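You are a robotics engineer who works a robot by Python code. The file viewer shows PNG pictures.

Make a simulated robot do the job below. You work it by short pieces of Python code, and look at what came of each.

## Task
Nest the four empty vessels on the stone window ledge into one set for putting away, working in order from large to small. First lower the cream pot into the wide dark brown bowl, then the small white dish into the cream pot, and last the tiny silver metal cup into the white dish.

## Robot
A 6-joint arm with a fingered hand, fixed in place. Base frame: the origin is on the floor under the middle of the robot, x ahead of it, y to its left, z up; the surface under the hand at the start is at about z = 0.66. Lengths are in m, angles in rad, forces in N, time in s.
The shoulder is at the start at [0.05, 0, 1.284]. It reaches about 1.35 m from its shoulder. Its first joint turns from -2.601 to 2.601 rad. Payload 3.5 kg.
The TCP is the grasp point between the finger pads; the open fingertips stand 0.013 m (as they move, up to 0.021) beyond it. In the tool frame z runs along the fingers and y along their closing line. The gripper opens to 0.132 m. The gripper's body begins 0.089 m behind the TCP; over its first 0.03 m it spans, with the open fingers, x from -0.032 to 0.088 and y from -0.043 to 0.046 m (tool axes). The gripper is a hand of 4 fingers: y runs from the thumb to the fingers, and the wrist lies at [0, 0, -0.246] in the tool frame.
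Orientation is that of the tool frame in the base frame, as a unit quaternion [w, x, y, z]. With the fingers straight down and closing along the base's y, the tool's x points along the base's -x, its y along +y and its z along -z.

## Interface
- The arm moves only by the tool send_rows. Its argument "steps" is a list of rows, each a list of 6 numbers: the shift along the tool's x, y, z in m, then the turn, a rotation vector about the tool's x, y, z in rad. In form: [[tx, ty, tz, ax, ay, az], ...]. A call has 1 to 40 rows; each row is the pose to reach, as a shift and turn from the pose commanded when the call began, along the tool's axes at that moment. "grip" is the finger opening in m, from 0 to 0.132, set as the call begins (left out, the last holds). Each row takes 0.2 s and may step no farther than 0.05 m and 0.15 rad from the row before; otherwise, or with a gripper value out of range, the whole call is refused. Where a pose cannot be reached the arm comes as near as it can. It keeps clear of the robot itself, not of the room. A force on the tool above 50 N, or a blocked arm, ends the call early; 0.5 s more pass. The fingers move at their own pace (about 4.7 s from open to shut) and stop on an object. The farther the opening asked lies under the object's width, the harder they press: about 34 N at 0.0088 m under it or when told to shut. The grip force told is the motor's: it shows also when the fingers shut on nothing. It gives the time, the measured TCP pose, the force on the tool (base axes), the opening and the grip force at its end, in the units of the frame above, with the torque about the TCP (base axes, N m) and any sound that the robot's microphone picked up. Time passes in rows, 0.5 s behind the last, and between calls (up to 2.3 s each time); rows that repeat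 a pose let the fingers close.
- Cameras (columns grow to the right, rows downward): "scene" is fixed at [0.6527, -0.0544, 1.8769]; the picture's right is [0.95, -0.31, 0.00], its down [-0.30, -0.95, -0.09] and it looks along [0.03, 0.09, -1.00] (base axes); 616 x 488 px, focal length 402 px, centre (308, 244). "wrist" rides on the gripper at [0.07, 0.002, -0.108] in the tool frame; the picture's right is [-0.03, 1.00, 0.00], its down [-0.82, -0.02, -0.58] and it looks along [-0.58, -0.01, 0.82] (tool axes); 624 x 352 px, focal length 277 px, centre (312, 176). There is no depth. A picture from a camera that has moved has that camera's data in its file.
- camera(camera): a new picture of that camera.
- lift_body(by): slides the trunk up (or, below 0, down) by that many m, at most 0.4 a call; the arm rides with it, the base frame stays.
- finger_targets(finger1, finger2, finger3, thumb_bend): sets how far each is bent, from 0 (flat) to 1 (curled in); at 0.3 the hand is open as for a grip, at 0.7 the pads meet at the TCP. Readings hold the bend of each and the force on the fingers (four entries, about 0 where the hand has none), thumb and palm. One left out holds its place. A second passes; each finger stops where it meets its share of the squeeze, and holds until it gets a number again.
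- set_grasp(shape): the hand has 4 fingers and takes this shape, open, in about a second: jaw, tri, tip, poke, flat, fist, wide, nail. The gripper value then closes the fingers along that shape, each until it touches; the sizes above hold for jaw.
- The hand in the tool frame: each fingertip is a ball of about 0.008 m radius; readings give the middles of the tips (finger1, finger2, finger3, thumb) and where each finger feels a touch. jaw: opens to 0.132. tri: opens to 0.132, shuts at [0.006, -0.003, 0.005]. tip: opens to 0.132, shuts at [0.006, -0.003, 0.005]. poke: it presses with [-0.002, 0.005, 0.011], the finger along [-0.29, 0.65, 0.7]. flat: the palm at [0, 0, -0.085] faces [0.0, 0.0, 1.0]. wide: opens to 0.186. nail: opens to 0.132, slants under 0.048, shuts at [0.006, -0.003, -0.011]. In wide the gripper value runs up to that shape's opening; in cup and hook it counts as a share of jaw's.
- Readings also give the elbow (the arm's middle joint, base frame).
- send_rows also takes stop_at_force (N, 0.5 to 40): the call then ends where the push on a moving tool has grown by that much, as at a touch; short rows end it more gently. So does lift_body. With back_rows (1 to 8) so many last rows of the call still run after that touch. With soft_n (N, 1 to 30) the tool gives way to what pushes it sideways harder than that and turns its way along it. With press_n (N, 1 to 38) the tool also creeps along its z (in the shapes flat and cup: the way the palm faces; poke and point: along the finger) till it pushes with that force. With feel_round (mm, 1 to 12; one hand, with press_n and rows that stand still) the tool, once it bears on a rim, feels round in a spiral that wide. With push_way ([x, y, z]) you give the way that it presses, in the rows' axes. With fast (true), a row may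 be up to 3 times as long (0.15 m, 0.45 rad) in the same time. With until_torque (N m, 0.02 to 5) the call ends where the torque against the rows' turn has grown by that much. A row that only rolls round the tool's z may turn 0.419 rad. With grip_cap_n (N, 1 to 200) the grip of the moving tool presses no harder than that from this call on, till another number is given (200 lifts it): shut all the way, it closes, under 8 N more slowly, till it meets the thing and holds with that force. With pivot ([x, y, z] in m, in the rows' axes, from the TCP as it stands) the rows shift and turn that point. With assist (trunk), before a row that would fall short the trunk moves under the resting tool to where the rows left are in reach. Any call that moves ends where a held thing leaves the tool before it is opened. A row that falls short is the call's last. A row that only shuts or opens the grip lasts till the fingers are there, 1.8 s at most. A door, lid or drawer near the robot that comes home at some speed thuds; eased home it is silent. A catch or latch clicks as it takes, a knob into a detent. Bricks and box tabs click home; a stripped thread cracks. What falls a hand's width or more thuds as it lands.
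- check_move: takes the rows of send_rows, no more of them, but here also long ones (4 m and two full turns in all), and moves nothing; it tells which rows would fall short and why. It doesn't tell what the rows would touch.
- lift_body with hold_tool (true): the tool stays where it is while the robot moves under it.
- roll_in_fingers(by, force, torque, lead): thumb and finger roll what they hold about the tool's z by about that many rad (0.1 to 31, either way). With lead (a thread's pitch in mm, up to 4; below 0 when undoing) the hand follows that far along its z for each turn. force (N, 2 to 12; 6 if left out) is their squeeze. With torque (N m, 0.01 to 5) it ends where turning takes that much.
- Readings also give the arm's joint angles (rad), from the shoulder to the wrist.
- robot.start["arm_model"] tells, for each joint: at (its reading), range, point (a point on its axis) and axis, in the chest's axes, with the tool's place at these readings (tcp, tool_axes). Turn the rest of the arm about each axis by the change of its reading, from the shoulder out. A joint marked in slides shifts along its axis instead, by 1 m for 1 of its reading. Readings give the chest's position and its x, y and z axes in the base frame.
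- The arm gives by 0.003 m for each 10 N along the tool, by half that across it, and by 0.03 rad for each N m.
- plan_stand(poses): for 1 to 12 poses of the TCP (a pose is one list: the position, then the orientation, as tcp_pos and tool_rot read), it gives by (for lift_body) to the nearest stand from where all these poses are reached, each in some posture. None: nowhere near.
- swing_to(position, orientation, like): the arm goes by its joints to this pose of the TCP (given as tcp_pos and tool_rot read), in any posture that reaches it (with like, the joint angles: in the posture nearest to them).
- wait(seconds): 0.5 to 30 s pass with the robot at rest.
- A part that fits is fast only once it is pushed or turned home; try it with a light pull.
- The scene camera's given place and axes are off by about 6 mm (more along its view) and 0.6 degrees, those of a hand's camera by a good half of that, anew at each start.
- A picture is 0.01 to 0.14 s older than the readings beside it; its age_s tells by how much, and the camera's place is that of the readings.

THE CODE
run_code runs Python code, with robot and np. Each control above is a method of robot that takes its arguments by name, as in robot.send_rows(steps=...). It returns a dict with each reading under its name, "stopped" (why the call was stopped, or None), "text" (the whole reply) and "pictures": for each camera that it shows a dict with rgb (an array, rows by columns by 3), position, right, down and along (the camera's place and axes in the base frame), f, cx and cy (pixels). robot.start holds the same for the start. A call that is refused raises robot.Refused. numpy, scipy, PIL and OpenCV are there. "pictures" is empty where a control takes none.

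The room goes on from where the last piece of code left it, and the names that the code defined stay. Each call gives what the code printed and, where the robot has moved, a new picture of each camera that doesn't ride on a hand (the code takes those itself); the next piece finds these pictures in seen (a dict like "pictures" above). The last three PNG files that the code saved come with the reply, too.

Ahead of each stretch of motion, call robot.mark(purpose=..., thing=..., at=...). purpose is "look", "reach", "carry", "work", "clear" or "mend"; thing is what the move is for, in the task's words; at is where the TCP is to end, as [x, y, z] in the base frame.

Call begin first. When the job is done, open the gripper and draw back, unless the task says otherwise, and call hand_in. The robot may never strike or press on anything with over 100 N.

Request:
begin()

```text
The code runs in /workdir/runs/start0.
time: 0.0
tcp_pos: [0.6969, -0.2622, 1.037]
tool_rot: [0.0, -0.001, 1.0, 0.0]
wrist_force: [-0.6, 0.2, 0.4]
moment: [0.01, -0.02, -0.02]
grip_width: 0.132
grasp_force: 0.0
shape: jaw
bend: [0.3, 0.3, 0.3, 0.3]
finger forces: [0.0, 0.0, 0.0, 0.0, 0.0, 0.0]
fingertips: [[0.018, 0.0734, 0.0044], [-0.0186, 0.0746, 0.0051], [-0.0181, -0.0741, 0.0049], [0.0177, -0.0737, 0.0051]]
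joint angles: [0.386, 0.0, 0.108, 0.108, 0.0, -1.571, -1.957]
elbow: [0.6033, -0.2227, 1.285]
trunk travel left (down, up): [-0.949, 0.021]
chest position: [-0.0002, -0.0007, 1.2838]
chest axes: [[1.0, 0.0, 0.0], [0.0, 1.0, 0.0], [0.0, 0.0, 1.0]]
at 0 s; pictures: scene
```

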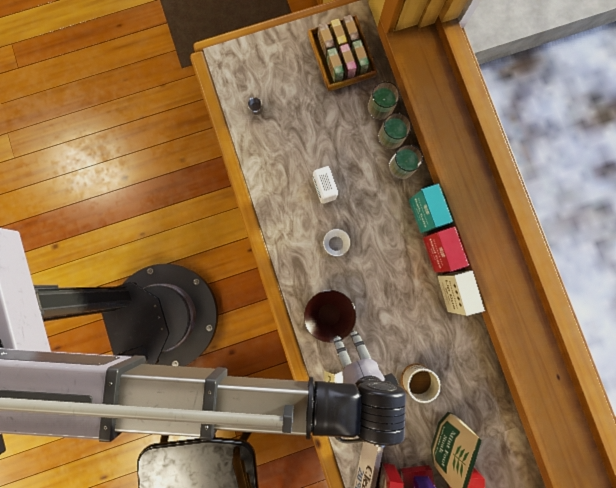

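```python
from PIL import Image
import json
print({k:v for k,v in robot.start.items() if k not in ('pictures','text')})
s=robot.start['pictures']['scene']
print({k:v for k,v in s.items() if k!='rgb'})
r=robot.camera(camera='wrist')
w=r['pictures']['wrist']
print({k:v for k,v in w.items() if k!='rgb'})
Image.fromarray(w['rgb']).resize((1248,704),Image.LANCZOS).save('w.png')
Image.fromarray(s['rgb']).crop((200,60,480,440)).resize((1120,1520),Image.LANCZOS).save('s.png')
```

```text
{'stopped': None, 'time': 0.0, 'tcp_pos': [0.6969, -0.2622, 1.037], 'tool_rot': [0.0, -0.001, 1.0, 0.0], 'wrist_force': [-0.6, 0.2, 0.4], 'moment': [0.01, -0.02, -0.02], 'grip_width': 0.132, 'grasp_force': 0.0, 'shape': 'jaw', 'bend': [0.3, 0.3, 0.3, 0.3], 'finger forces': [0.0, 0.0, 0.0, 0.0, 0.0, 0.0], 'fingertips': [[0.018, 0.0734, 0.0044], [-0.0186, 0.0746, 0.0051], [-0.0181, -0.0741, 0.0049], [0.0177, -0.0737, 0.0051]], 'joint angles': [0.386, 0.0, 0.108, 0.108, 0.0, -1.571, -1.957], 'elbow': [0.6033, -0.2227, 1.285], 'trunk travel left (down, up)': [-0.949, 0.021], 'chest position': [-0.0002, -0.0007, 1.2838], 'chest axes': [[1.0, 0.0, 0.0], [0.0, 1.0, 0.0], [0.0, 0.0, 1.0]], 'arm_model': {'at': [0.38589, 0.0, 0.10891, 0.10891, -0.00017, -1.5708, -1.95686], 'range': [[-2.56563, 2.56563], [0.0, 0.0], [0.0, 0.31416], [0.0, 0.31416], [-2.86234, 2.86234], [-2.00713, 2.00713], [-3.00197, 3.00197]], 'point': [[0.05, 0.0, -0.11], [0.05, 0.0, 0.0], [0.4844, -0.1765, 0.0], [0.6037, -0.225, 0.0], [0.6037, -0.225, 0.0], [0.6964, -0.2626, 0.0], [0.6964, -0.2627, -0.065]], 'axis': [[0.0, 0.0, -1.0], [0.0, 0.0, 0.0], [0.9264, -0.3764, 0.0], [0.9264, -0.3764, 0.0], [0.9264, -0.3764, 0.0], [-0.3764, -0.9264, 0.0001], [-0.0001, -0.0001, -1.0]], 'slides': [False, False, True, True, False, False, False], 'tcp':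 [0.6964, -0.2627, -0.2463], 'tool_axes': [[-1.0, 0.0, 0.0001], [-0.0001, 1.0, -0.0001], [-0.0001, -0.0001, -1.0]]}}
{'position': array([ 0.6527, -0.0544,  1.8769]), 'right': array([ 0.952, -0.306,  0.   ]), 'down': array([-0.3047, -0.9478, -0.094 ]), 'along': array([ 0.0288,  0.0895, -0.9956]), 'f': 402.0, 'cx': 308.0, 'cy': 244.0, 'age_s': 0.039}
{'position': array([ 0.6258, -0.2612,  1.1448]), 'right': array([ 2.480e-02,  9.997e-01, -5.000e-04]), 'down': array([ 0.8166, -0.02  ,  0.5769]), 'along': array([ 0.5767, -0.0147, -0.8169]), 'f': 277.3, 'cx': 312.0, 'cy': 176.0, 'age_s': 0.023}
at 0 s; pictures: w.png, s.png
```

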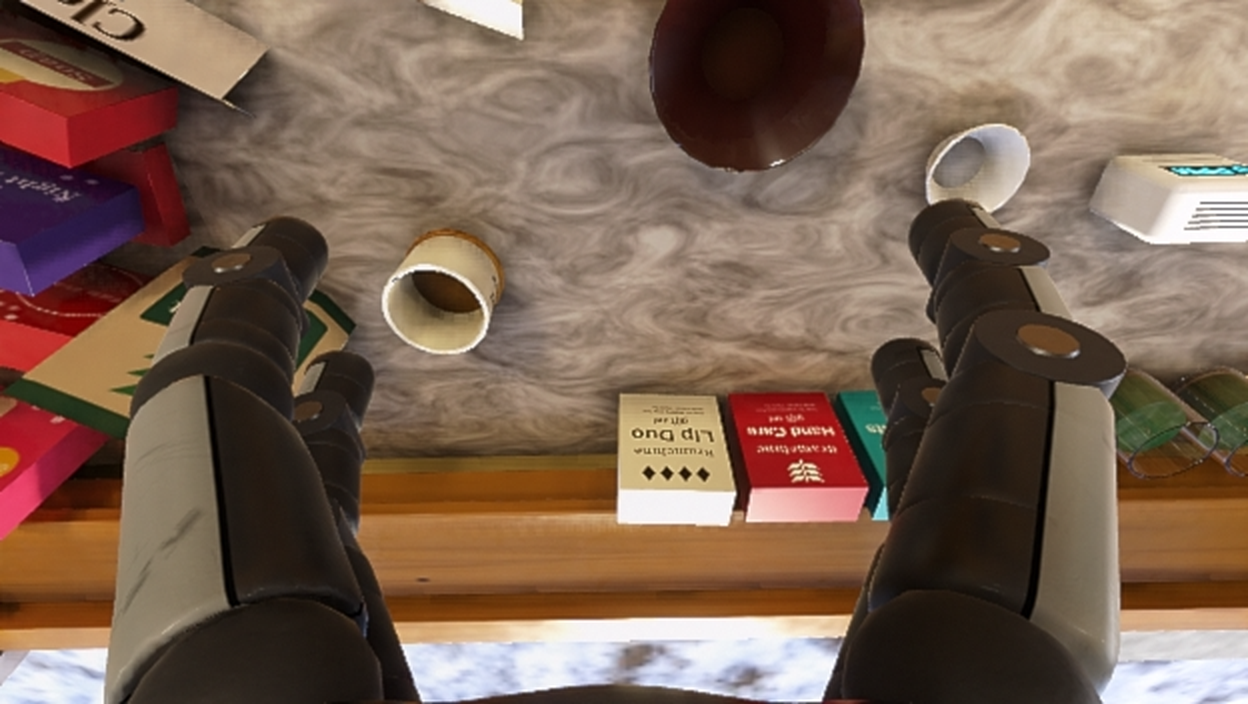

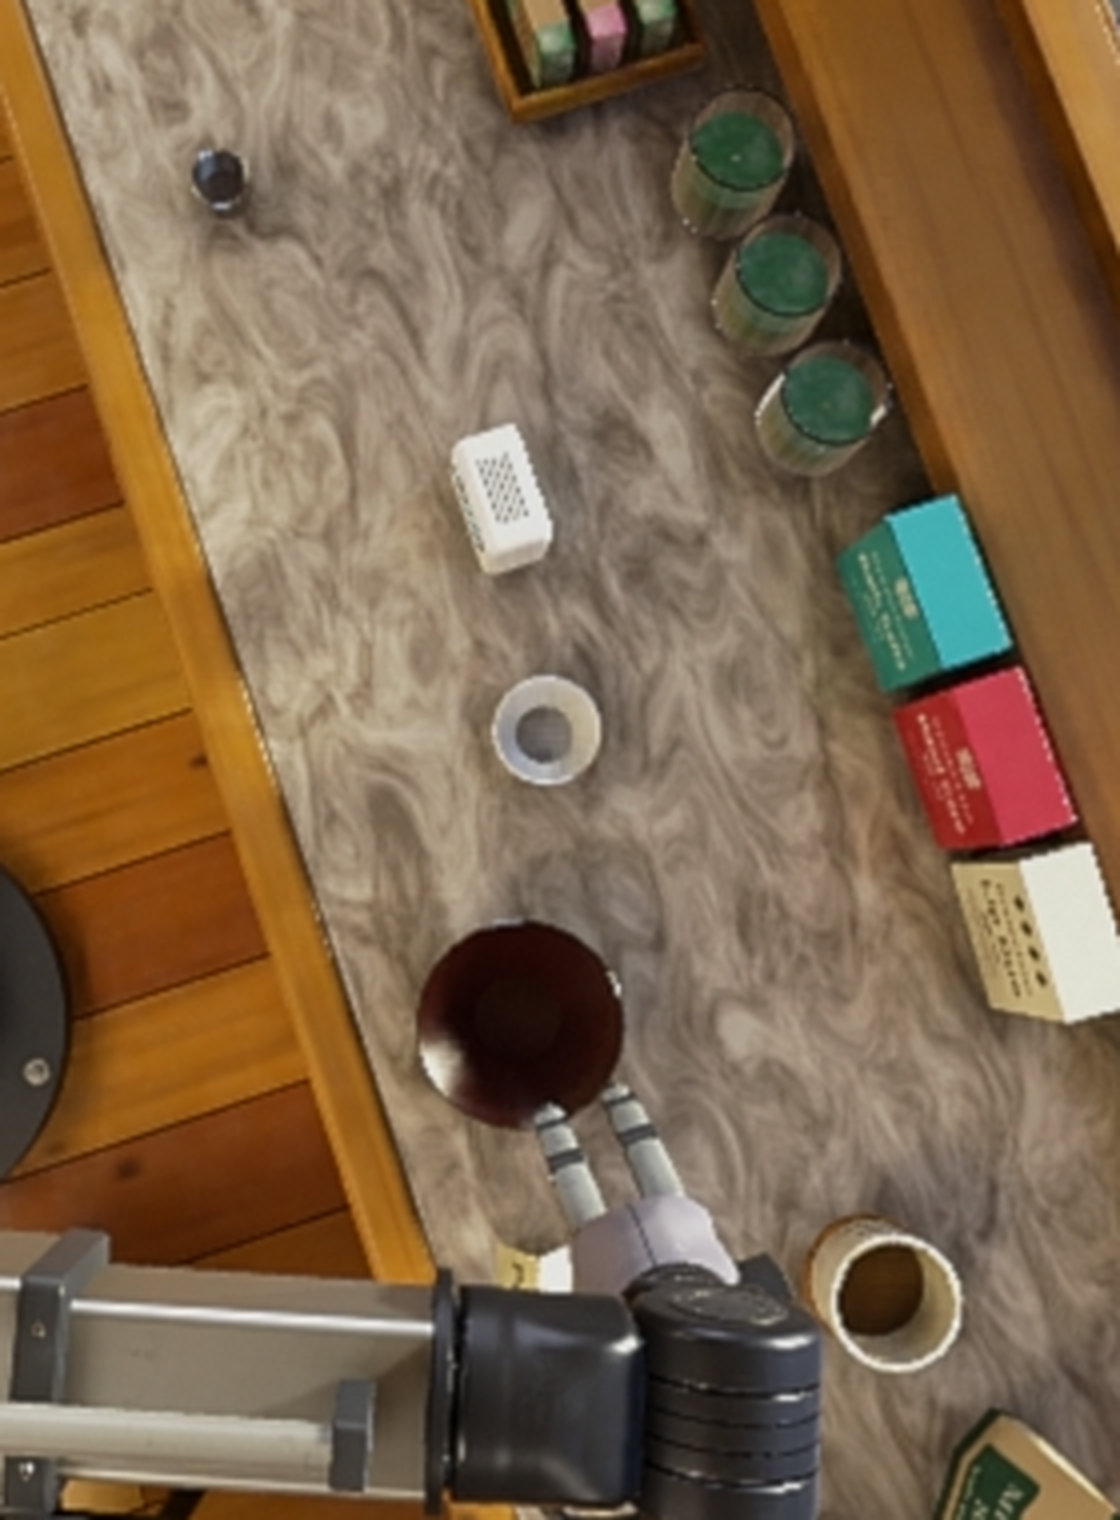

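```python
from PIL import ImageDraw
from scipy.optimize import least_squares
from scipy.spatial.transform import Rotation as Rot
S0=s; W0=w
def proj(c,P):
    P=np.atleast_2d(P)-np.array(c['position'])
    z=P@np.array(c['along'])
    return np.stack([c['cx']+c['f']*(P@np.array(c['right']))/z, c['cy']+c['f']*(P@np.array(c['down']))/z],1)
def ray(c,u,v):
    d=np.array(c['along'])+np.array(c['right'])*(u-c['cx'])/c['f']+np.array(c['down'])*(v-c['cy'])/c['f']
    return d/np.linalg.norm(d)
def onz(c,u,v,z):
    d=ray(c,u,v);p=np.array(c['position']);return p+d*(z-p[2])/d[2]
def tri(obs):
    A=np.zeros((3,3));b=np.zeros(3)
    for c,u,v in obs:
        d=ray(c,u,v);M=np.eye(3)-np.outer(d,d);A+=M;b+=M@np.array(c['position'])
    P=np.linalg.solve(A,b)
    return P,[np.round(proj(c,P)[0]-[u,v],2) for c,u,v in obs]
def zoom(c,box,k,circles=(),grid=10,gamma=1.0,pts=()):
    a=(255*(c['rgb']/255.)**gamma).astype(np.uint8)
    im=Image.fromarray(a).crop(box).resize(((box[2]-box[0])*k,(box[3]-box[1])*k),Image.BICUBIC)
    d=ImageDraw.Draw(im)
    if grid:
        for u in range((box[0]//grid+1)*grid,box[2],grid):
            d.line([((u-box[0])*k,0),((u-box[0])*k,8)],fill='cyan');d.text(((u-box[0])*k+2,8),str(u),fill='cyan')
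        for v in range((box[1]//grid+1)*grid,box[3],grid):
            d.line([(0,(v-box[1])*k),(8,(v-box[1])*k)],fill='cyan');d.text((10,(v-box[1])*k-5),str(v),fill='cyan')
    for (x,y,z,r) in circles:
        t=np.linspace(0,2*np.pi,60)
        q=(proj(c,np.stack([x+r*np.cos(t),y+r*np.sin(t),z+0*t],1))-box[:2])*k
        for a_ in q: d.ellipse([a_[0]-1,a_[1]-1,a_[0]+1,a_[1]+1],fill='lime')
    for p in pts:
        a_=(np.array(p)-box[:2])*k
        d.ellipse([a_[0]-2,a_[1]-2,a_[0]+2,a_[1]+2],fill='red')
    return im
def hcat(ims):
    W=sum(i.width for i in ims);H=max(i.height for i in ims)
    o=Image.new('RGB',(W,H));x=0
    for i in ims:o.paste(i,(x,0));x+=i.width
    return o
hcat([zoom(W0,(180,105,260,185),10),zoom(S0,(395,358,445,408),16)]).save('a.png')
hcat([zoom(W0,(450,50,530,130),10),zoom(S0,(312,218,362,268),16)]).save('b.png')
hcat([zoom(W0,(315,0,445,100),7,gamma=.5),zoom(S0,(295,282,365,352),10,gamma=.5)]).save('c.png')
```

```text
at 0 s; pictures: a.png, b.png, c.png
```

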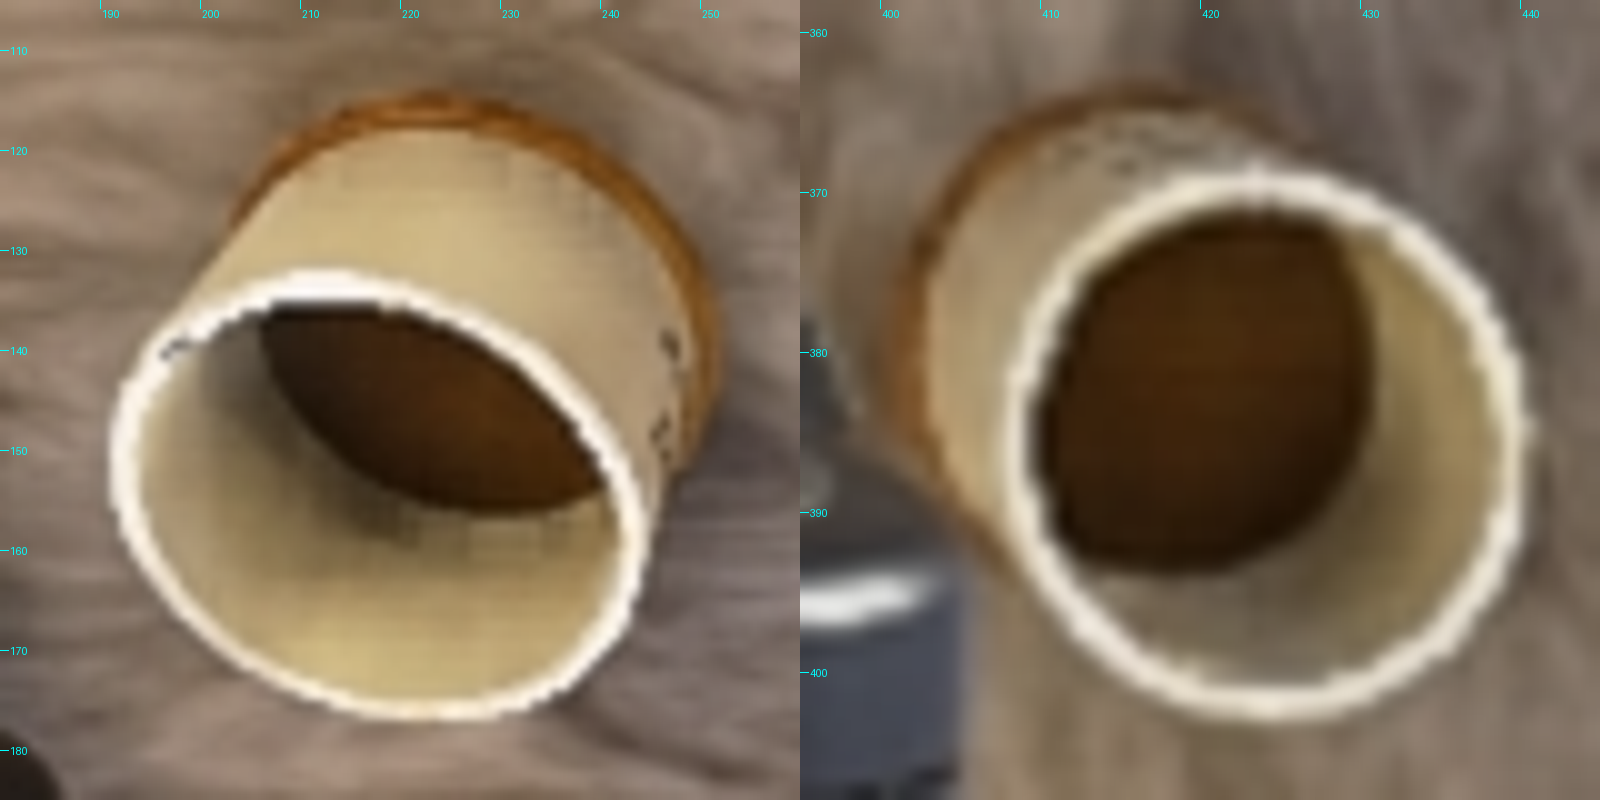

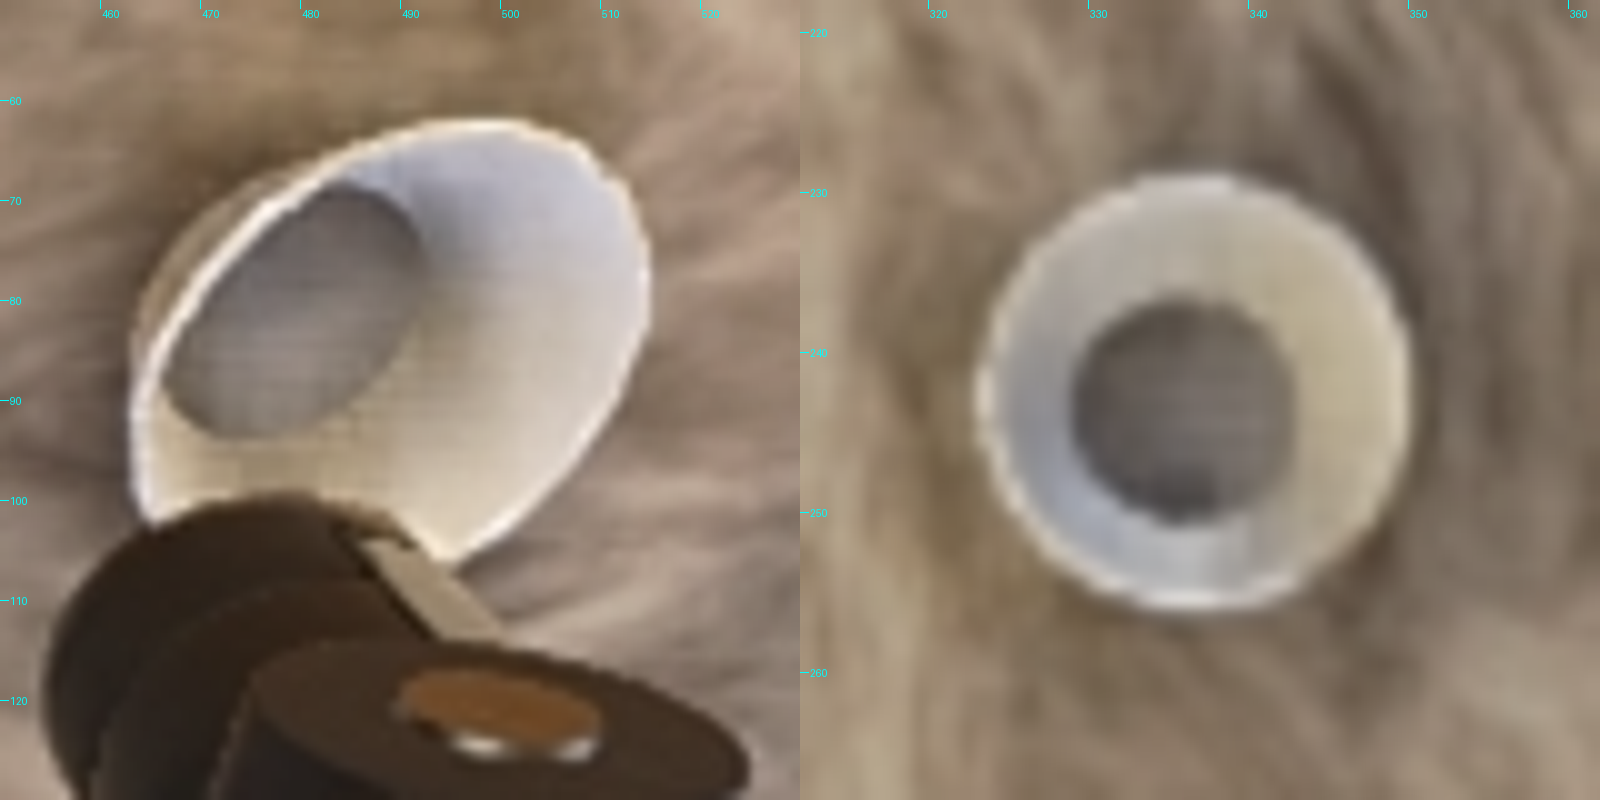

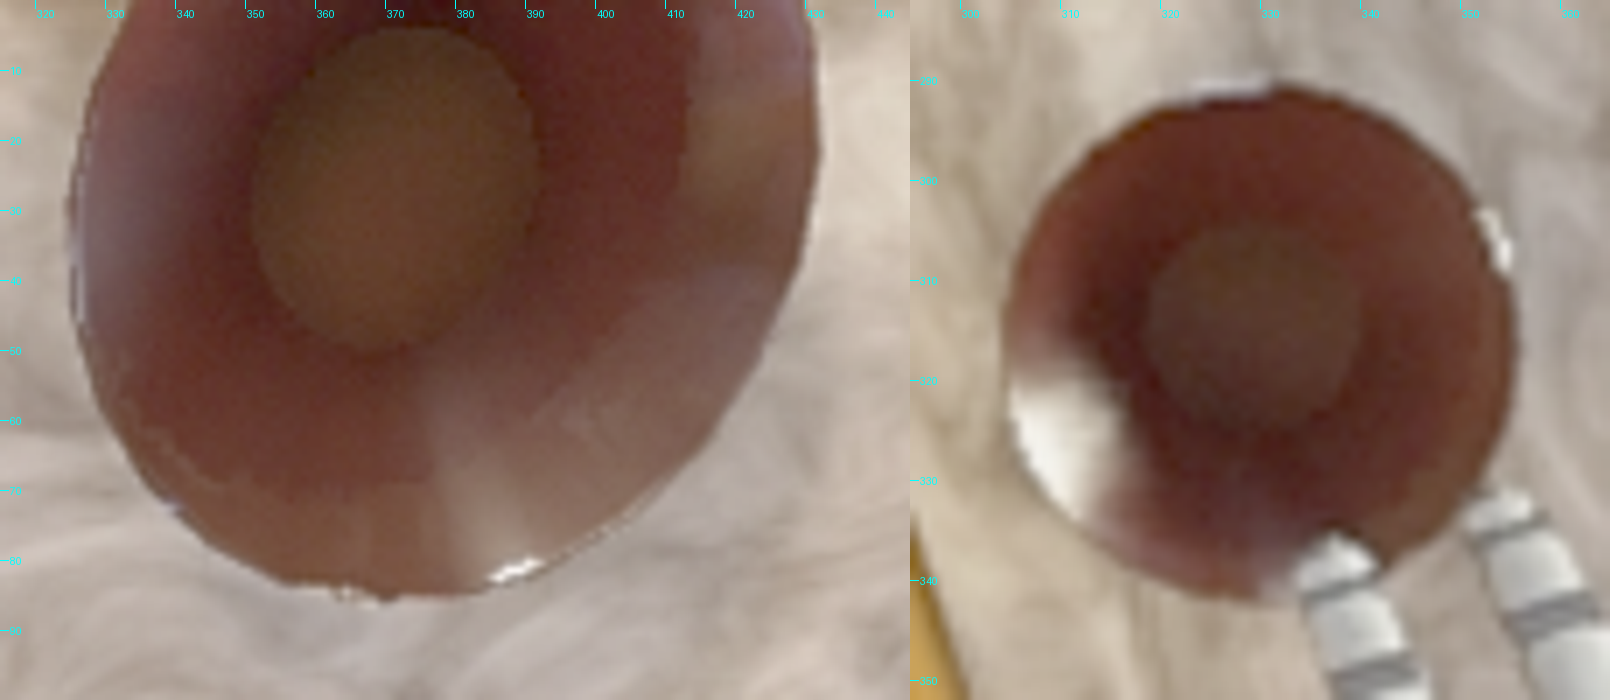

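```python
def zp(pts,box,k,off=0): return np.array([((p[0]-off)/k+box[0],p[1]/k+box[1]) for p in pts])
def circ_res(c,pts,x,y,z,r):
    t=np.linspace(0,2*np.pi,361)
    q=proj(c,np.stack([x+r*np.cos(t),y+r*np.sin(t),z+0*t],1))
    out=[]
    cen=q.mean(0)
    for p in pts:
        i=np.argmin(((q[:-1]-p)**2).sum(1))
        tg=q[i+1]-q[i-1 if i>0 else -2];n=np.array([tg[1],-tg[0]]);n/=np.linalg.norm(n)
        if n@(q[i]-cen)<0:n=-n
        out.append(n@(p-q[i]))
    return np.array(out)
def fitc(obs,x0,fixz=None,fixr=None):
    def f(p):
        o=[circ_res(c,pts,*p) for c,pts in obs]
        if fixz is not None:o.append([(p[2]-fixz)*1e4])
        if fixr is not None:o.append([(p[3]-fixr)*1e5])
        return np.concatenate(o)
    r=least_squares(f,x0,diff_step=None,x_scale=0.01)
    return np.round(r.x,4),round(float(np.sqrt(np.mean(r.fun**2))),2)
O={}
O['potrim']=[(W0,zp([(108,455),(130,375),(200,305),(330,268),(450,296),(560,370),(625,460),(648,550),(620,645),(540,703),(430,722),(300,700),(190,635),(125,545)],(180,105),10)),
 (S0,zp([(1003,440),(1030,325),(1110,222),(1250,170),(1400,208),(1490,305),(1528,430),(1500,570),(1410,680),(1270,722),(1130,680),(1035,570)],(395,358),16,800))]
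O['potbase']=[(W0,zp([(230,215),(275,150),(350,105),(430,92),(520,108),(610,160),(685,240),(722,330),(712,420)],(180,105),10)),
 (S0,zp([(885,350),(905,255),(970,155),(1060,102),(1160,85),(1240,105),(905,460),(960,540)],(395,358),16,800))]
O['potfloor']=[(W0,zp([(258,330),(290,405),(360,470),(440,507),(520,517),(595,497)],(180,105),10)),
 (S0,zp([(1345,245),(1375,350),(1360,450),(1290,540),(1180,578),(1090,565)],(395,358),16,800))]
O['dishrim']=[(W0,zp([(130,420),(150,335),(220,235),(330,160),(470,118),(570,138),(635,200),(652,290),(620,400),(550,495),(470,555),(140,500)],(450,50),10)),
 (S0,zp([(975,395),(1005,280),(1085,200),(1190,172),(1310,205),(1385,285),(1413,390),(1385,500),(1300,585),(1195,612),(1080,582),(1005,505)],(312,218),16,800))]
O['dishfloor']=[(W0,zp([(163,375),(195,425),(250,438),(330,412),(400,345),(428,265),(405,205),(345,183)],(450,50),10)),
 (S0,zp([(1070,410),(1100,330),(1180,298),(1265,330),(1299,410),(1265,492),(1185,525),(1102,490)],(312,218),16,800))]
O['bowlrim']=[(W0,zp([(125,5),(85,110),(68,250),(85,380),(140,480),(240,565),(380,602),(520,582),(640,510),(740,390),(800,270),(821,140),(812,20)],(315,0),7)),
 (S0,zp([(1003,340),(1035,215),(1130,115),(1260,78),(1390,112),(1485,210),(1519,340),(1490,465),(1420,548),(1250,602),(1120,560),(1030,460)],(295,282),10,910))]
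O['bowlfloor']=[(W0,zp([(250,210),(280,105),(350,42),(420,27),(500,65),(540,160),(510,270),(440,335),(370,350),(285,305)],(315,0),7)),
 (S0,zp([(1146,325),(1180,250),(1255,222),(1330,250),(1362,325),(1330,400),(1255,432),(1178,400)],(295,282),10,910))]
F={}
for k,o in O.items():
    P,_=tri([(c,*p.mean(0)) for c,p in o])
    F[k]=fitc(o,[*P,0.04]);print(k,F[k])
    for ob in o: print('    ',fitc([ob],F[k][0],fixz=F[k][0][2]))
zoom(S0,(235,85,275,125),20,gamma=.7).save('a.png')
```

```text
potrim (array([ 0.87  , -0.4284,  0.7343,  0.0457]), 0.84)
     (array([ 0.8699, -0.4298,  0.7343,  0.0456]), 0.29)
     (array([ 0.8708, -0.4245,  0.7343,  0.0458]), 0.19)
potbase (array([ 0.8684, -0.4281,  0.6714,  0.0486]), 0.85)
     (array([ 0.8672, -0.429 ,  0.6714,  0.0473]), 0.17)
     (array([ 0.8679, -0.4239,  0.6714,  0.0484]), 0.08)
potfloor (array([ 0.8693, -0.428 ,  0.6761,  0.0374]), 0.77)
     (array([ 0.8661, -0.428 ,  0.6761,  0.04  ]), 0.07)
     (array([ 0.8689, -0.4229,  0.6761,  0.0392]), 0.05)
dishrim (array([0.7762, 0.0287, 0.6831, 0.0404]), 1.36)
     (array([0.7788, 0.0284, 0.6831, 0.0408]), 0.25)
     (array([0.7698, 0.0312, 0.6831, 0.0411]), 0.07)
dishfloor (array([0.7763, 0.0281, 0.6515, 0.0223]), 1.2)
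     (array([0.7779, 0.0281, 0.6515, 0.0222]), 0.15)
     (array([0.7701, 0.0305, 0.6515, 0.022 ]), 0.05)
bowlrim (array([ 0.6878, -0.1691,  0.7041,  0.076 ]), 1.04)
     (array([ 0.6894, -0.1695,  0.7041,  0.0759]), 0.28)
     (array([ 0.6836, -0.1666,  0.7041,  0.0746]), 0.08)
bowlfloor (array([ 0.6889, -0.1689,  0.652 ,  0.0322]), 0.86)
     (array([ 0.6897, -0.1693,  0.652 ,  0.0324]), 0.1)
     (array([ 0.6842, -0.1673,  0.652 ,  0.0319]), 0.16)
at 0 s; pictures: a.png
```

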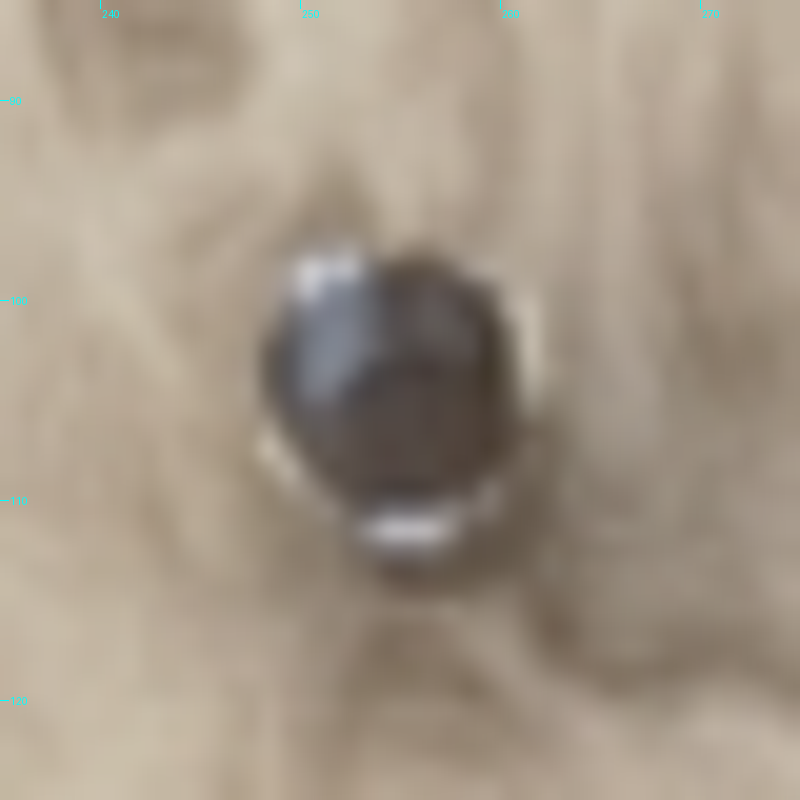

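```python
def q2R(q): return Rot.from_quat([q[1],q[2],q[3],q[0]])
def R2q(R): q=R.as_quat();return [q[3],q[0],q[1],q[2]]
RD=q2R([0,0,1,0])
def Ryaw(a): return Rot.from_euler('z',a)*RD
cmdP=np.array(robot.start['tcp_pos']);cmdR=q2R(robot.start['tool_rot'])
def row(P,R): return [*map(float,cmdR.inv().apply(np.array(P)-cmdP)),*map(float,(cmdR.inv()*R).as_rotvec())]
print(robot.check_move(steps=[row([0.80,-0.36,1.0],RD),row([0.872,-0.431,0.9],RD),row([0.872,-0.431,0.8],RD),row([0.872,-0.431,0.71],RD)])['text'])
print(onz(S0,255,104.5,0.69), onz(S0,449,413,0.67),onz(S0,449,413,0.72))
print(robot.plan_stand(poses=[[0.872,-0.431,0.71,0,0,1,0],[0.872,-0.431,0.85,0,0,1,0],[0.66,0.5,0.68,0,0,1,0]])['text'])
```

```text
would fall short: row 1, 2, 3, 4 (row 1: the arm can't take that pose from this posture; short by 0.141 m and 0.0 rad; no clear posture reaches the last pose from here; with assist the robot looks for a place from which the rows are in reach)
fingertips at the last pose, as now bent (base frame): [[0.853, -0.358, 0.705], [0.889, -0.358, 0.705], [0.889, -0.506, 0.705], [0.853, -0.506, 0.705]]
[0.66382111 0.5110146  0.69      ] [ 0.92625066 -0.53976547  0.67      ] [ 0.91491788 -0.51965753  0.72      ]
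by: None
at 0 s; pictures: scene
```

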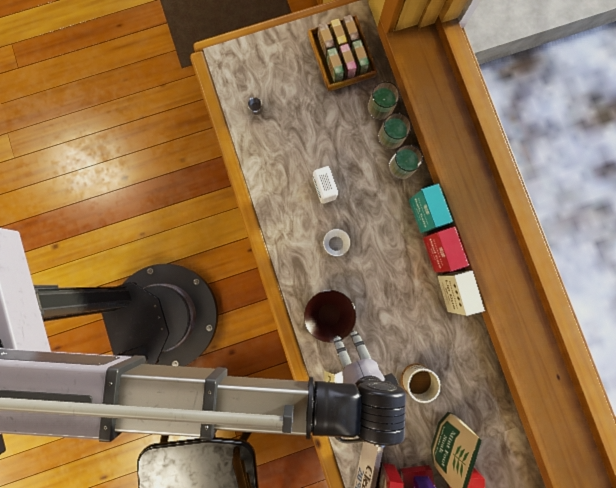

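```python
for P in ([0.872,-0.431,1.037],[0.872,-0.431,1.03],[0.872,-0.431,1.02],[0.872,-0.431,1.0],[0.697,-0.262,1.027],[0.697,-0.262,1.0],[0.697,-0.262,0.95],[0.697,-0.262,0.8],[0.688,-0.169,1.037],[0.776,0.028,1.037],[0.66,0.51,1.037],[0.75,-0.3,1.037],[0.8,-0.36,1.037]):
    print(P,robot.check_move(steps=[row(P,RD)])['text'].split('\n')[0])
for P in ([0.872,-0.431,0.71],[0.872,-0.431,0.85],[0.66,0.5,0.68],[0.688,-0.169,0.72],[0.776,0.028,0.68]):
    print(P,robot.plan_stand(poses=[P+[0,0,1,0]])['text'])
```

```text
[0.872, -0.431, 1.037] every row is in reach
[0.872, -0.431, 1.03] would fall short: row 1 (row 1: the arm can't take that pose from this posture; short by 0.146 m and 0.0 rad; no clear posture reaches the last pose from here; with assist the robot looks for a place from which the rows are in reach)
[0.872, -0.431, 1.02] would fall short: row 1 (row 1: the arm can't take that pose from this posture; short by 0.207 m and 0.0 rad; no clear posture reaches the last pose from here; with assist the robot looks for a place from which the rows are in reach)
[0.872, -0.431, 1.0] would fall short: row 1 (row 1: the arm can't take that pose from this posture; short by 0.234 m and 0.0 rad; no clear posture reaches the last pose from here; with assist the robot looks for a place from which the rows are in reach)
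[0.697, -0.262, 1.027] would fall short: row 1 (row 1: the arm can't take that pose from this posture; short by 0.01 m and 0.0 rad; no clear posture reaches the last pose from here; with assist the robot looks for a place from which the rows are in reach)
[0.697, -0.262, 1.0] would fall short: row 1 (row 1: the arm can't take that pose from this posture; short by 0.037 m and 0.0 rad; no clear posture reaches the last pose from here; with assist the robot looks for a place from which the rows are in reach)
[0.697, -0.262, 0.95] would fall short: row 1 (row 1: the arm can't take that pose from this posture; short by 0.086 m and 0.0 rad; no clear posture reaches the last pose from here; with assist the robot looks for a place from which the rows are in reach)
[0.697, -0.262, 0.8] would fall short: row 1 (row 1: the arm can't take that pose from this posture; short by 0.236 m and 0.0 rad; no clear posture reaches the last pose from here; with assist the robot looks for a place from which the rows are in reach)
[0.688, -0.169, 1.037] every row is in reach
[0.776, 0.028, 1.037] every row is in reach
[0.66, 0.51, 1.037] would fall short: row 1 (row 1: the arm can't take that pose from this posture; short by 0.024 m and 0.0 rad; another posture of the arm reaches the last pose; with assist the robot looks for a place from which the rows are in reach)
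[0.75, -0.3, 1.037] every row is in reach
[0.8, -0.36, 1.037] every row is in reach
[0.872, -0.431, 0.71] by: None
[0.872, -0.431, 0.85] by: None
[0.66, 0.5, 0.68] by: None
[0.688, -0.169, 0.72] by: None
[0.776, 0.028, 0.68] by: None
at 0 s; pictures: scene
```

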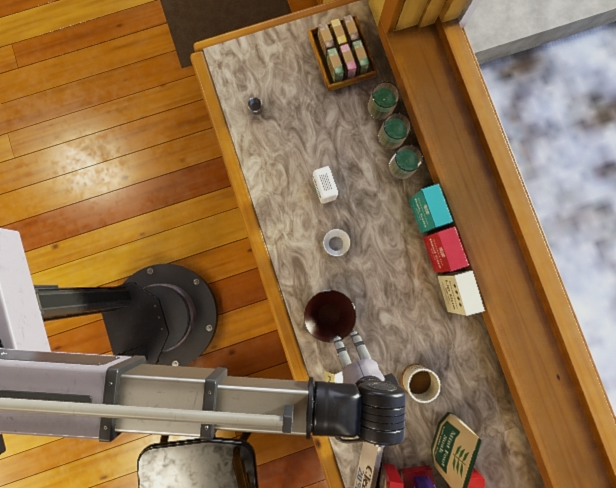

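```python
hcat([zoom(W0,(195,0,285,45),9),zoom(S0,(315,360,365,410),16)]).save('a.png')
print('box corner',tri([(W0,261.5,19.5),(S0,343,372)]))
for z in (0.66,0.7,0.75,0.8): print(z,onz(W0,261.5,19.5,z),onz(W0,212,1,z),onz(S0,334.5,374,z),onz(S0,324,372,z))
print('gift box top',tri([(W0,309,245),(S0,466.5,315.5)]))
print('gift box bottom',tri([(W0,309.5,196.5),(S0,447.5,312)]))
print('clock top',tri([(W0,575,121),(S0,337,199)]))
zoom(W0,(40,90,600,352),3,gamma=.6,grid=20,pts=proj(W0,cmdP+cmdR.apply(np.array([[.018,.074,.005],[-.018,.074,.005],[-.018,-.074,.005],[.018,-.074,.005]])))).save('b.png')
```

```text
box corner (array([ 0.67104709, -0.33711088,  0.66916467]), [array([ 0.79, -0.86]), array([0.49, 0.31])])
0.66 [ 0.67304042 -0.33990875  0.66      ] [ 0.64731897 -0.4100693   0.66      ] [ 0.64442292 -0.33570386  0.66      ] [ 0.6167122 -0.3207528  0.66     ]
0.7 [ 0.6691427  -0.33341462  0.7       ] [ 0.64554348 -0.39778635  0.7       ] [ 0.64469499 -0.32645728  0.7       ] [ 0.61789514 -0.31199768  0.7       ]
0.75 [ 0.66427054 -0.32529697  0.75      ] [ 0.64332411 -0.38243267  0.75      ] [ 0.64503508 -0.31489907  0.75      ] [ 0.6193738  -0.30105377  0.75      ]
0.8 [ 0.65939838 -0.31717932  0.8       ] [ 0.64110475 -0.36707899  0.8       ] [ 0.64537517 -0.30334085  0.8       ] [ 0.62085247 -0.29010986  0.8       ]
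gift box top (array([ 1.02769605, -0.27244219,  0.79578022]), [array([ 2.41, -0.85]), array([1.04, 1.56])])
gift box bottom (array([ 1.02548352, -0.27263406,  0.65626138]), [array([ 1.94, -0.79]), array([1. , 1.3])])
clock top (array([0.80893504, 0.14310206, 0.74460764]), [array([ 2.82, -3.12]), array([1.88, 0.11])])
at 0 s; pictures: a.png, b.png
```

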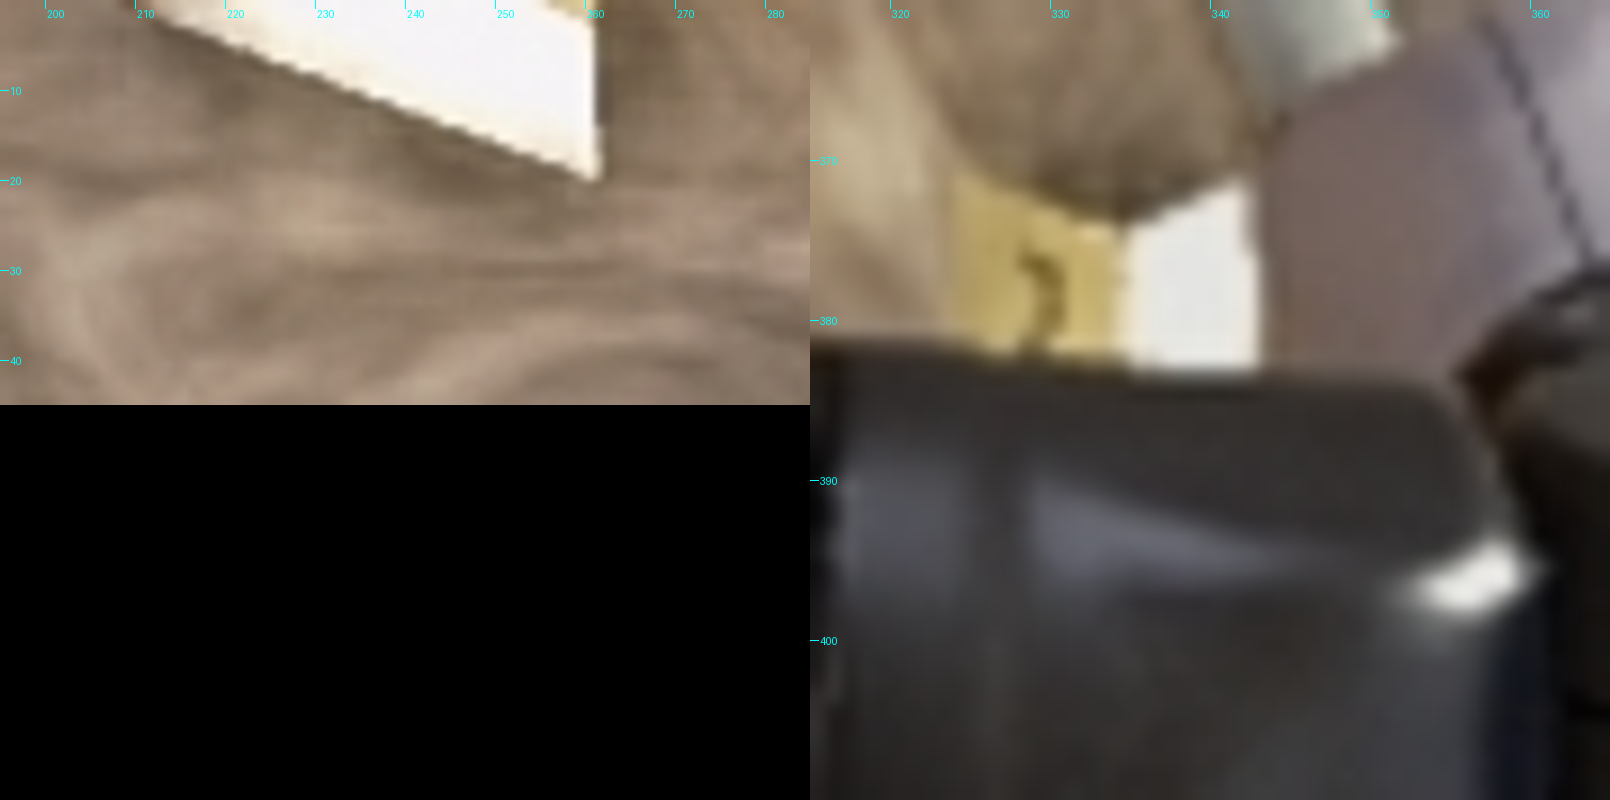

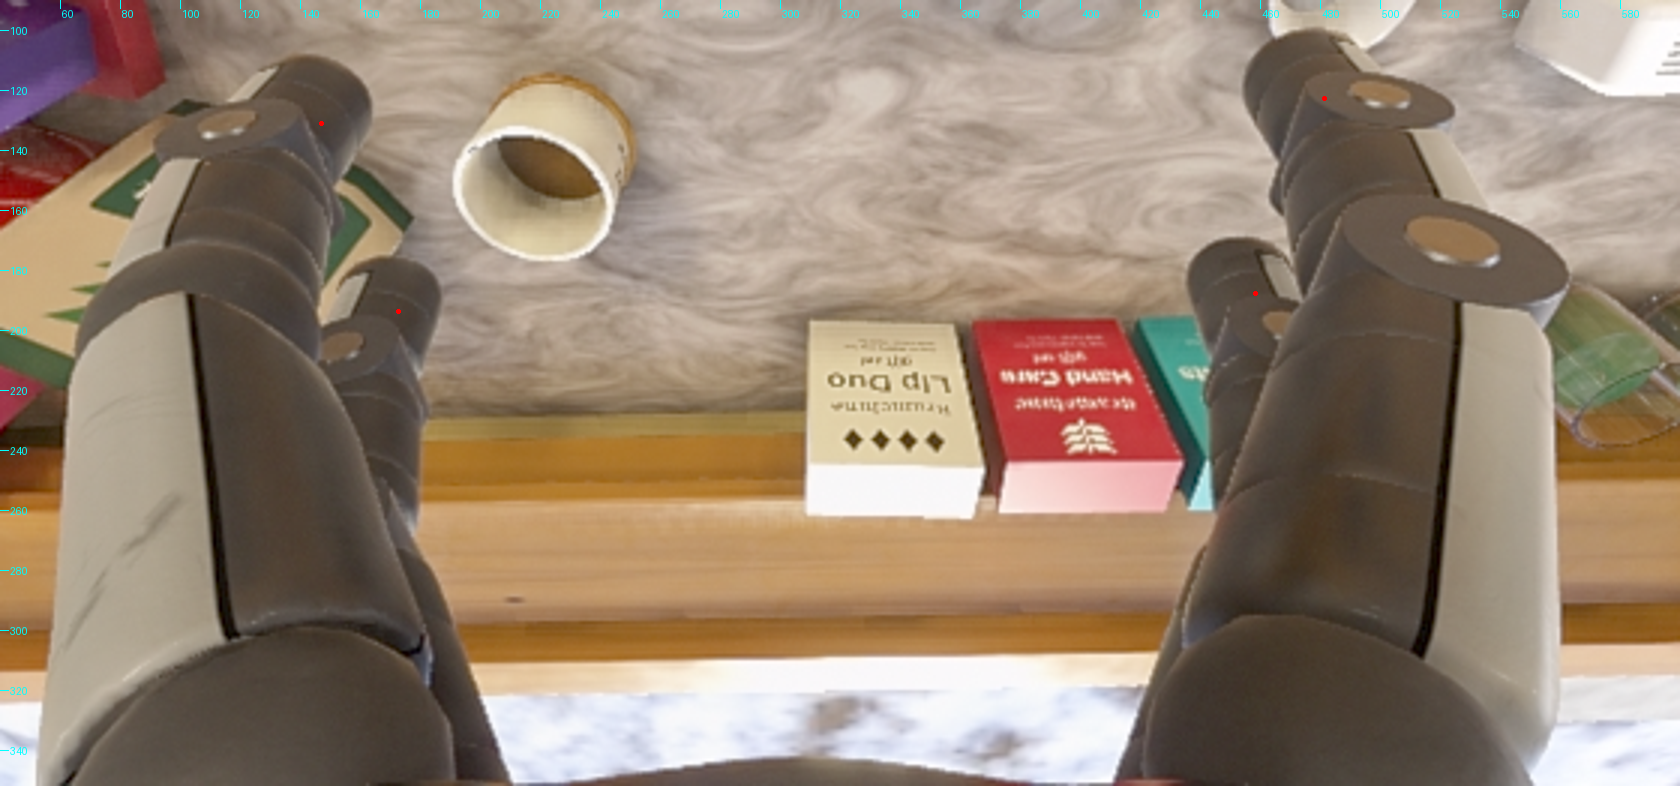

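```python
def show(r,keys=('time','stopped','tcp_pos','tool_rot','wrist_force','moment','grip_width','grasp_force','bend','finger forces','fingertips')):
    print(r['text'])
def wpic():
    return robot.camera(camera='wrist')['pictures']['wrist']
robot.mark(purpose='reach',thing='cream pot',at=[0.872,-0.431,0.71])
r=robot.lift_body(by=-0.227);show(r)
R1=r
W1=wpic();print({k:v for k,v in W1.items() if k!='rgb'})
zoom(W1,(0,0,624,352),2,grid=50).save('w.png')
```

```text
time: 3.1
tcp_pos: [0.6957, -0.2634, 0.8108]
tool_rot: [0.0, -0.001, 1.0, 0.0]
wrist_force: [0.5, 0.1, -0.1]
moment: [-0.01, 0.02, 0.02]
grip_width: 0.132
grasp_force: 0.1
shape: jaw
bend: [0.3, 0.3, 0.3, 0.3]
finger forces: [0.0, 0.0, 0.0, 0.1, 0.0, 0.0]
fingertips: [[0.018, 0.0734, 0.0044], [-0.0186, 0.0746, 0.0051], [-0.0181, -0.0741, 0.0049], [0.0177, -0.0737, 0.0051]]
joint angles: [0.386, 0.0, 0.108, 0.108, 0.0, -1.571, -1.958]
elbow: [0.6056, -0.2244, 1.0538]
trunk travel left (down, up): [-0.722, 0.248]
chest position: [0.0008, 0.0002, 1.0575]
chest axes: [[1.0, 0.0, 0.0], [0.0, 1.0, 0.0], [0.0, 0.0, 1.0]]
{'position': array([ 0.6258, -0.2618,  0.919 ]), 'right': array([ 2.660e-02,  9.997e-01, -3.000e-04]), 'down': array([ 0.816 , -0.0215,  0.5777]), 'along': array([ 0.5775, -0.0156, -0.8163]), 'f': 277.3, 'cx': 312.0, 'cy': 176.0, 'age_s': 0.022}
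at 3 s; pictures: scene, w.png
```

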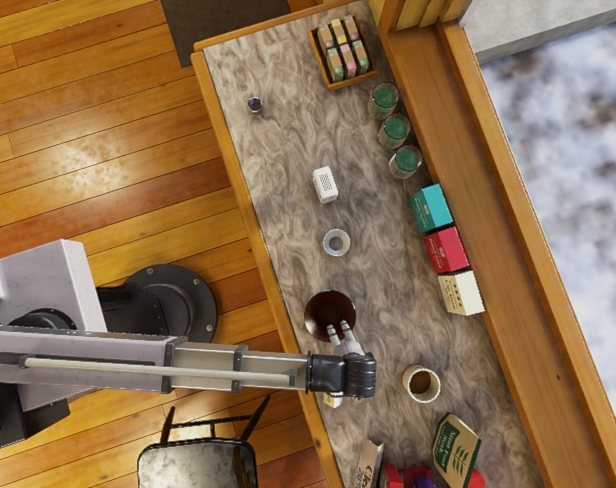

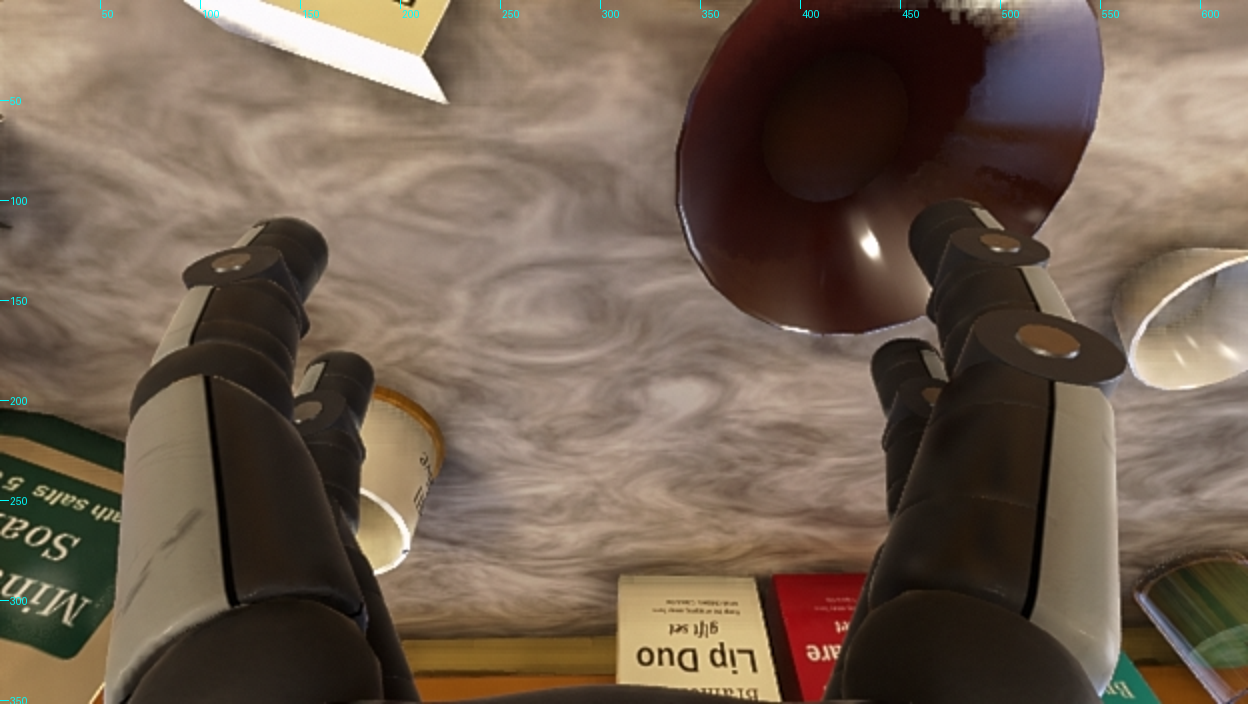

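```python
import cv2
S1=seen['scene']
def camR(c):
    M=np.stack([c['right'],c['down'],c['along']],1);u,_,vt=np.linalg.svd(M);return Rot.from_matrix(u@vt)
for c,rr in ((W0,robot.start),(W1,R1)):
    Rt=q2R(rr['tool_rot']);print(Rt.inv().apply(c['position']-np.array(rr['tcp_pos'])).round(4),(Rt.inv()*camR(c)).as_matrix().T.round(4).tolist())
def rect(c,x0,x1,y0,y1,res,z=0.66):
    xs=np.arange(x0,x1,res);ys=np.arange(y0,y1,res)
    X,Y=np.meshgrid(xs,ys,indexing='ij')
    P=np.stack([X.ravel(),Y.ravel(),np.full(X.size,z)],1)
    q=proj(c,P)-0.5
    q[((P-c['position'])@c['along'])<0.02]=-100
    return cv2.remap(c['rgb'],q[:,0].reshape(X.shape).astype(np.float32),q[:,1].reshape(X.shape).astype(np.float32),cv2.INTER_CUBIC)
def match(ca,cb,x0,x1,y0,y1,res=0.0015,h=16,sr=10,z=0.66,blur=1.0,thr=0.8):
    A=rect(ca,x0,x1,y0,y1,res,z);B=rect(cb,x0,x1,y0,y1,res,z)
    def prep(I):
        g=cv2.cvtColor(I,cv2.COLOR_RGB2GRAY).astype(np.float32)
        hsv=cv2.cvtColor(I,cv2.COLOR_RGB2HSV)
        ok=(g>72)&(g<205)&(hsv[...,1]<105)
        return cv2.GaussianBlur(g,(0,0),blur)-cv2.GaussianBlur(g,(0,0),5),ok
    a,oa=prep(A);b,ob=prep(B);out=[]
    for i in range(h+sr,a.shape[0]-h-sr,h):
        for j in range(h+sr,a.shape[1]-h-sr,h):
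            if oa[i-h-3:i+h+3,j-h-3:j+h+3].mean()<.995 or ob[i-h-3:i+h+3,j-h-3:j+h+3].mean()<.995:continue
            m=cv2.matchTemplate(b[i-h-sr:i+h+sr+1,j-h-sr:j+h+sr+1],a[i-h:i+h+1,j-h:j+h+1],cv2.TM_CCOEFF_NORMED)
            u,v=np.unravel_index(m.argmax(),m.shape)
            if m.max()<thr or min(u,v)==0 or max(u,v)==2*sr:continue
            du=.5*(m[u-1,v]-m[u+1,v])/(m[u-1,v]-2*m[u,v]+m[u+1,v]);dv=.5*(m[u,v-1]-m[u,v+1])/(m[u,v-1]-2*m[u,v]+m[u,v+1])
            out.append((proj(ca,[x0+i*res,y0+j*res,z])[0],proj(cb,[x0+(i+u+du-sr)*res,y0+(j+v+dv-sr)*res,z])[0]))
    return np.array(out)
M=[]
for a,b,bl in ((W0,W1,1.2),(W0,S1,1.6),(W1,S1,1.6)):
    m=match(a,b,0.58,1.08,-0.6,0.3,blur=bl);print(len(m));M.append((a,b,m))
def isw(c): return c['f']<300
def corr(c,p):
    o=dict(c);R=camR(c)
    d=p[0:6] if isw(c) else p[6:12]
    o['position']=np.array(c['position'])+R.apply(d[3:6])
    Mx=(R*Rot.from_rotvec(d[0:3])).as_matrix()
    o['right'],o['down'],o['along']=Mx[:,0],Mx[:,1],Mx[:,2]
    return o
def onzs(c,uv,z):
    d=np.array(c['along'])+np.outer((uv[:,0]-c['cx'])/c['f'],c['right'])+np.outer((uv[:,1]-c['cy'])/c['f'],c['down'])
    return c['position']+d*((z-c['position'][2])/d[:,2])[:,None]
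def resid(p):
    o=[]
    for a,b,m in M:
        if len(m):o.append(((onzs(corr(a,p),m[:,0],p[12])-onzs(corr(b,p),m[:,1],p[12]))[:,:2]/0.001).ravel())
    o+= [p[0:3]/0.006,p[3:6]/0.003,p[6:9]/0.01,p[9:12]/np.array([.006,.006,.01]),[(p[12]-0.66)/0.005]]
    return np.concatenate(o)
p0=np.zeros(13);p0[12]=.66
sol=least_squares(resid,p0,loss='soft_l1',x_scale=0.01);PC=sol.x
print(PC.round(4),np.sqrt(np.mean(sol.fun**2)),np.sqrt(np.mean(resid(p0)**2)))
for k,o in O.items():
    F[k]=fitc([(corr(c,PC),p) for c,p in o],F[k][0]);print(k,F[k])
hcat([Image.fromarray(rect(corr(c,PC),0.58,1.08,-0.6,0.2,0.0015,PC[12])) for c in (W0,W1,S1)]).save('a.png')
hcat([zoom(W1,(544,110,624,205),9),zoom(W1,(160,185,240,295),8)]).save('b.png')
zoom(W1,(325,0,565,180),6,gamma=.5).save('c.png')
```

```text
[ 0.0711  0.0011 -0.1078] [[-0.0268, 0.9996, 0.0005], [-0.8166, -0.0216, -0.5769], [-0.5767, -0.0159, 0.8168]]
[ 0.0699  0.0017 -0.1082] [[-0.0286, 0.9996, 0.0003], [-0.8159, -0.0232, -0.5777], [-0.5774, -0.0168, 0.8163]]
102
147
81
[-7.900e-03  2.300e-03 -2.000e-04 -4.000e-04  1.000e-03  5.000e-04
 -2.500e-03  1.730e-02  7.100e-03 -7.600e-03  4.000e-04  1.200e-02
  6.619e-01] 0.33131323284027764 5.056708720840767
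potrim (array([ 0.8768, -0.4307,  0.7323,  0.046 ]), 0.26)
potbase (array([ 0.8746, -0.43  ,  0.6684,  0.0477]), 0.17)
potfloor (array([ 0.8764, -0.4306,  0.6702,  0.0396]), 0.12)
dishrim (array([0.7795, 0.0225, 0.6951, 0.04  ]), 0.25)
dishfloor (array([0.779 , 0.022 , 0.6648, 0.0216]), 0.15)
bowlrim (array([ 0.6925, -0.1711,  0.7148,  0.074 ]), 0.31)
bowlfloor (array([ 0.6929, -0.1712,  0.6653,  0.0315]), 0.19)
at 3 s; pictures: a.png, b.png, c.png
```

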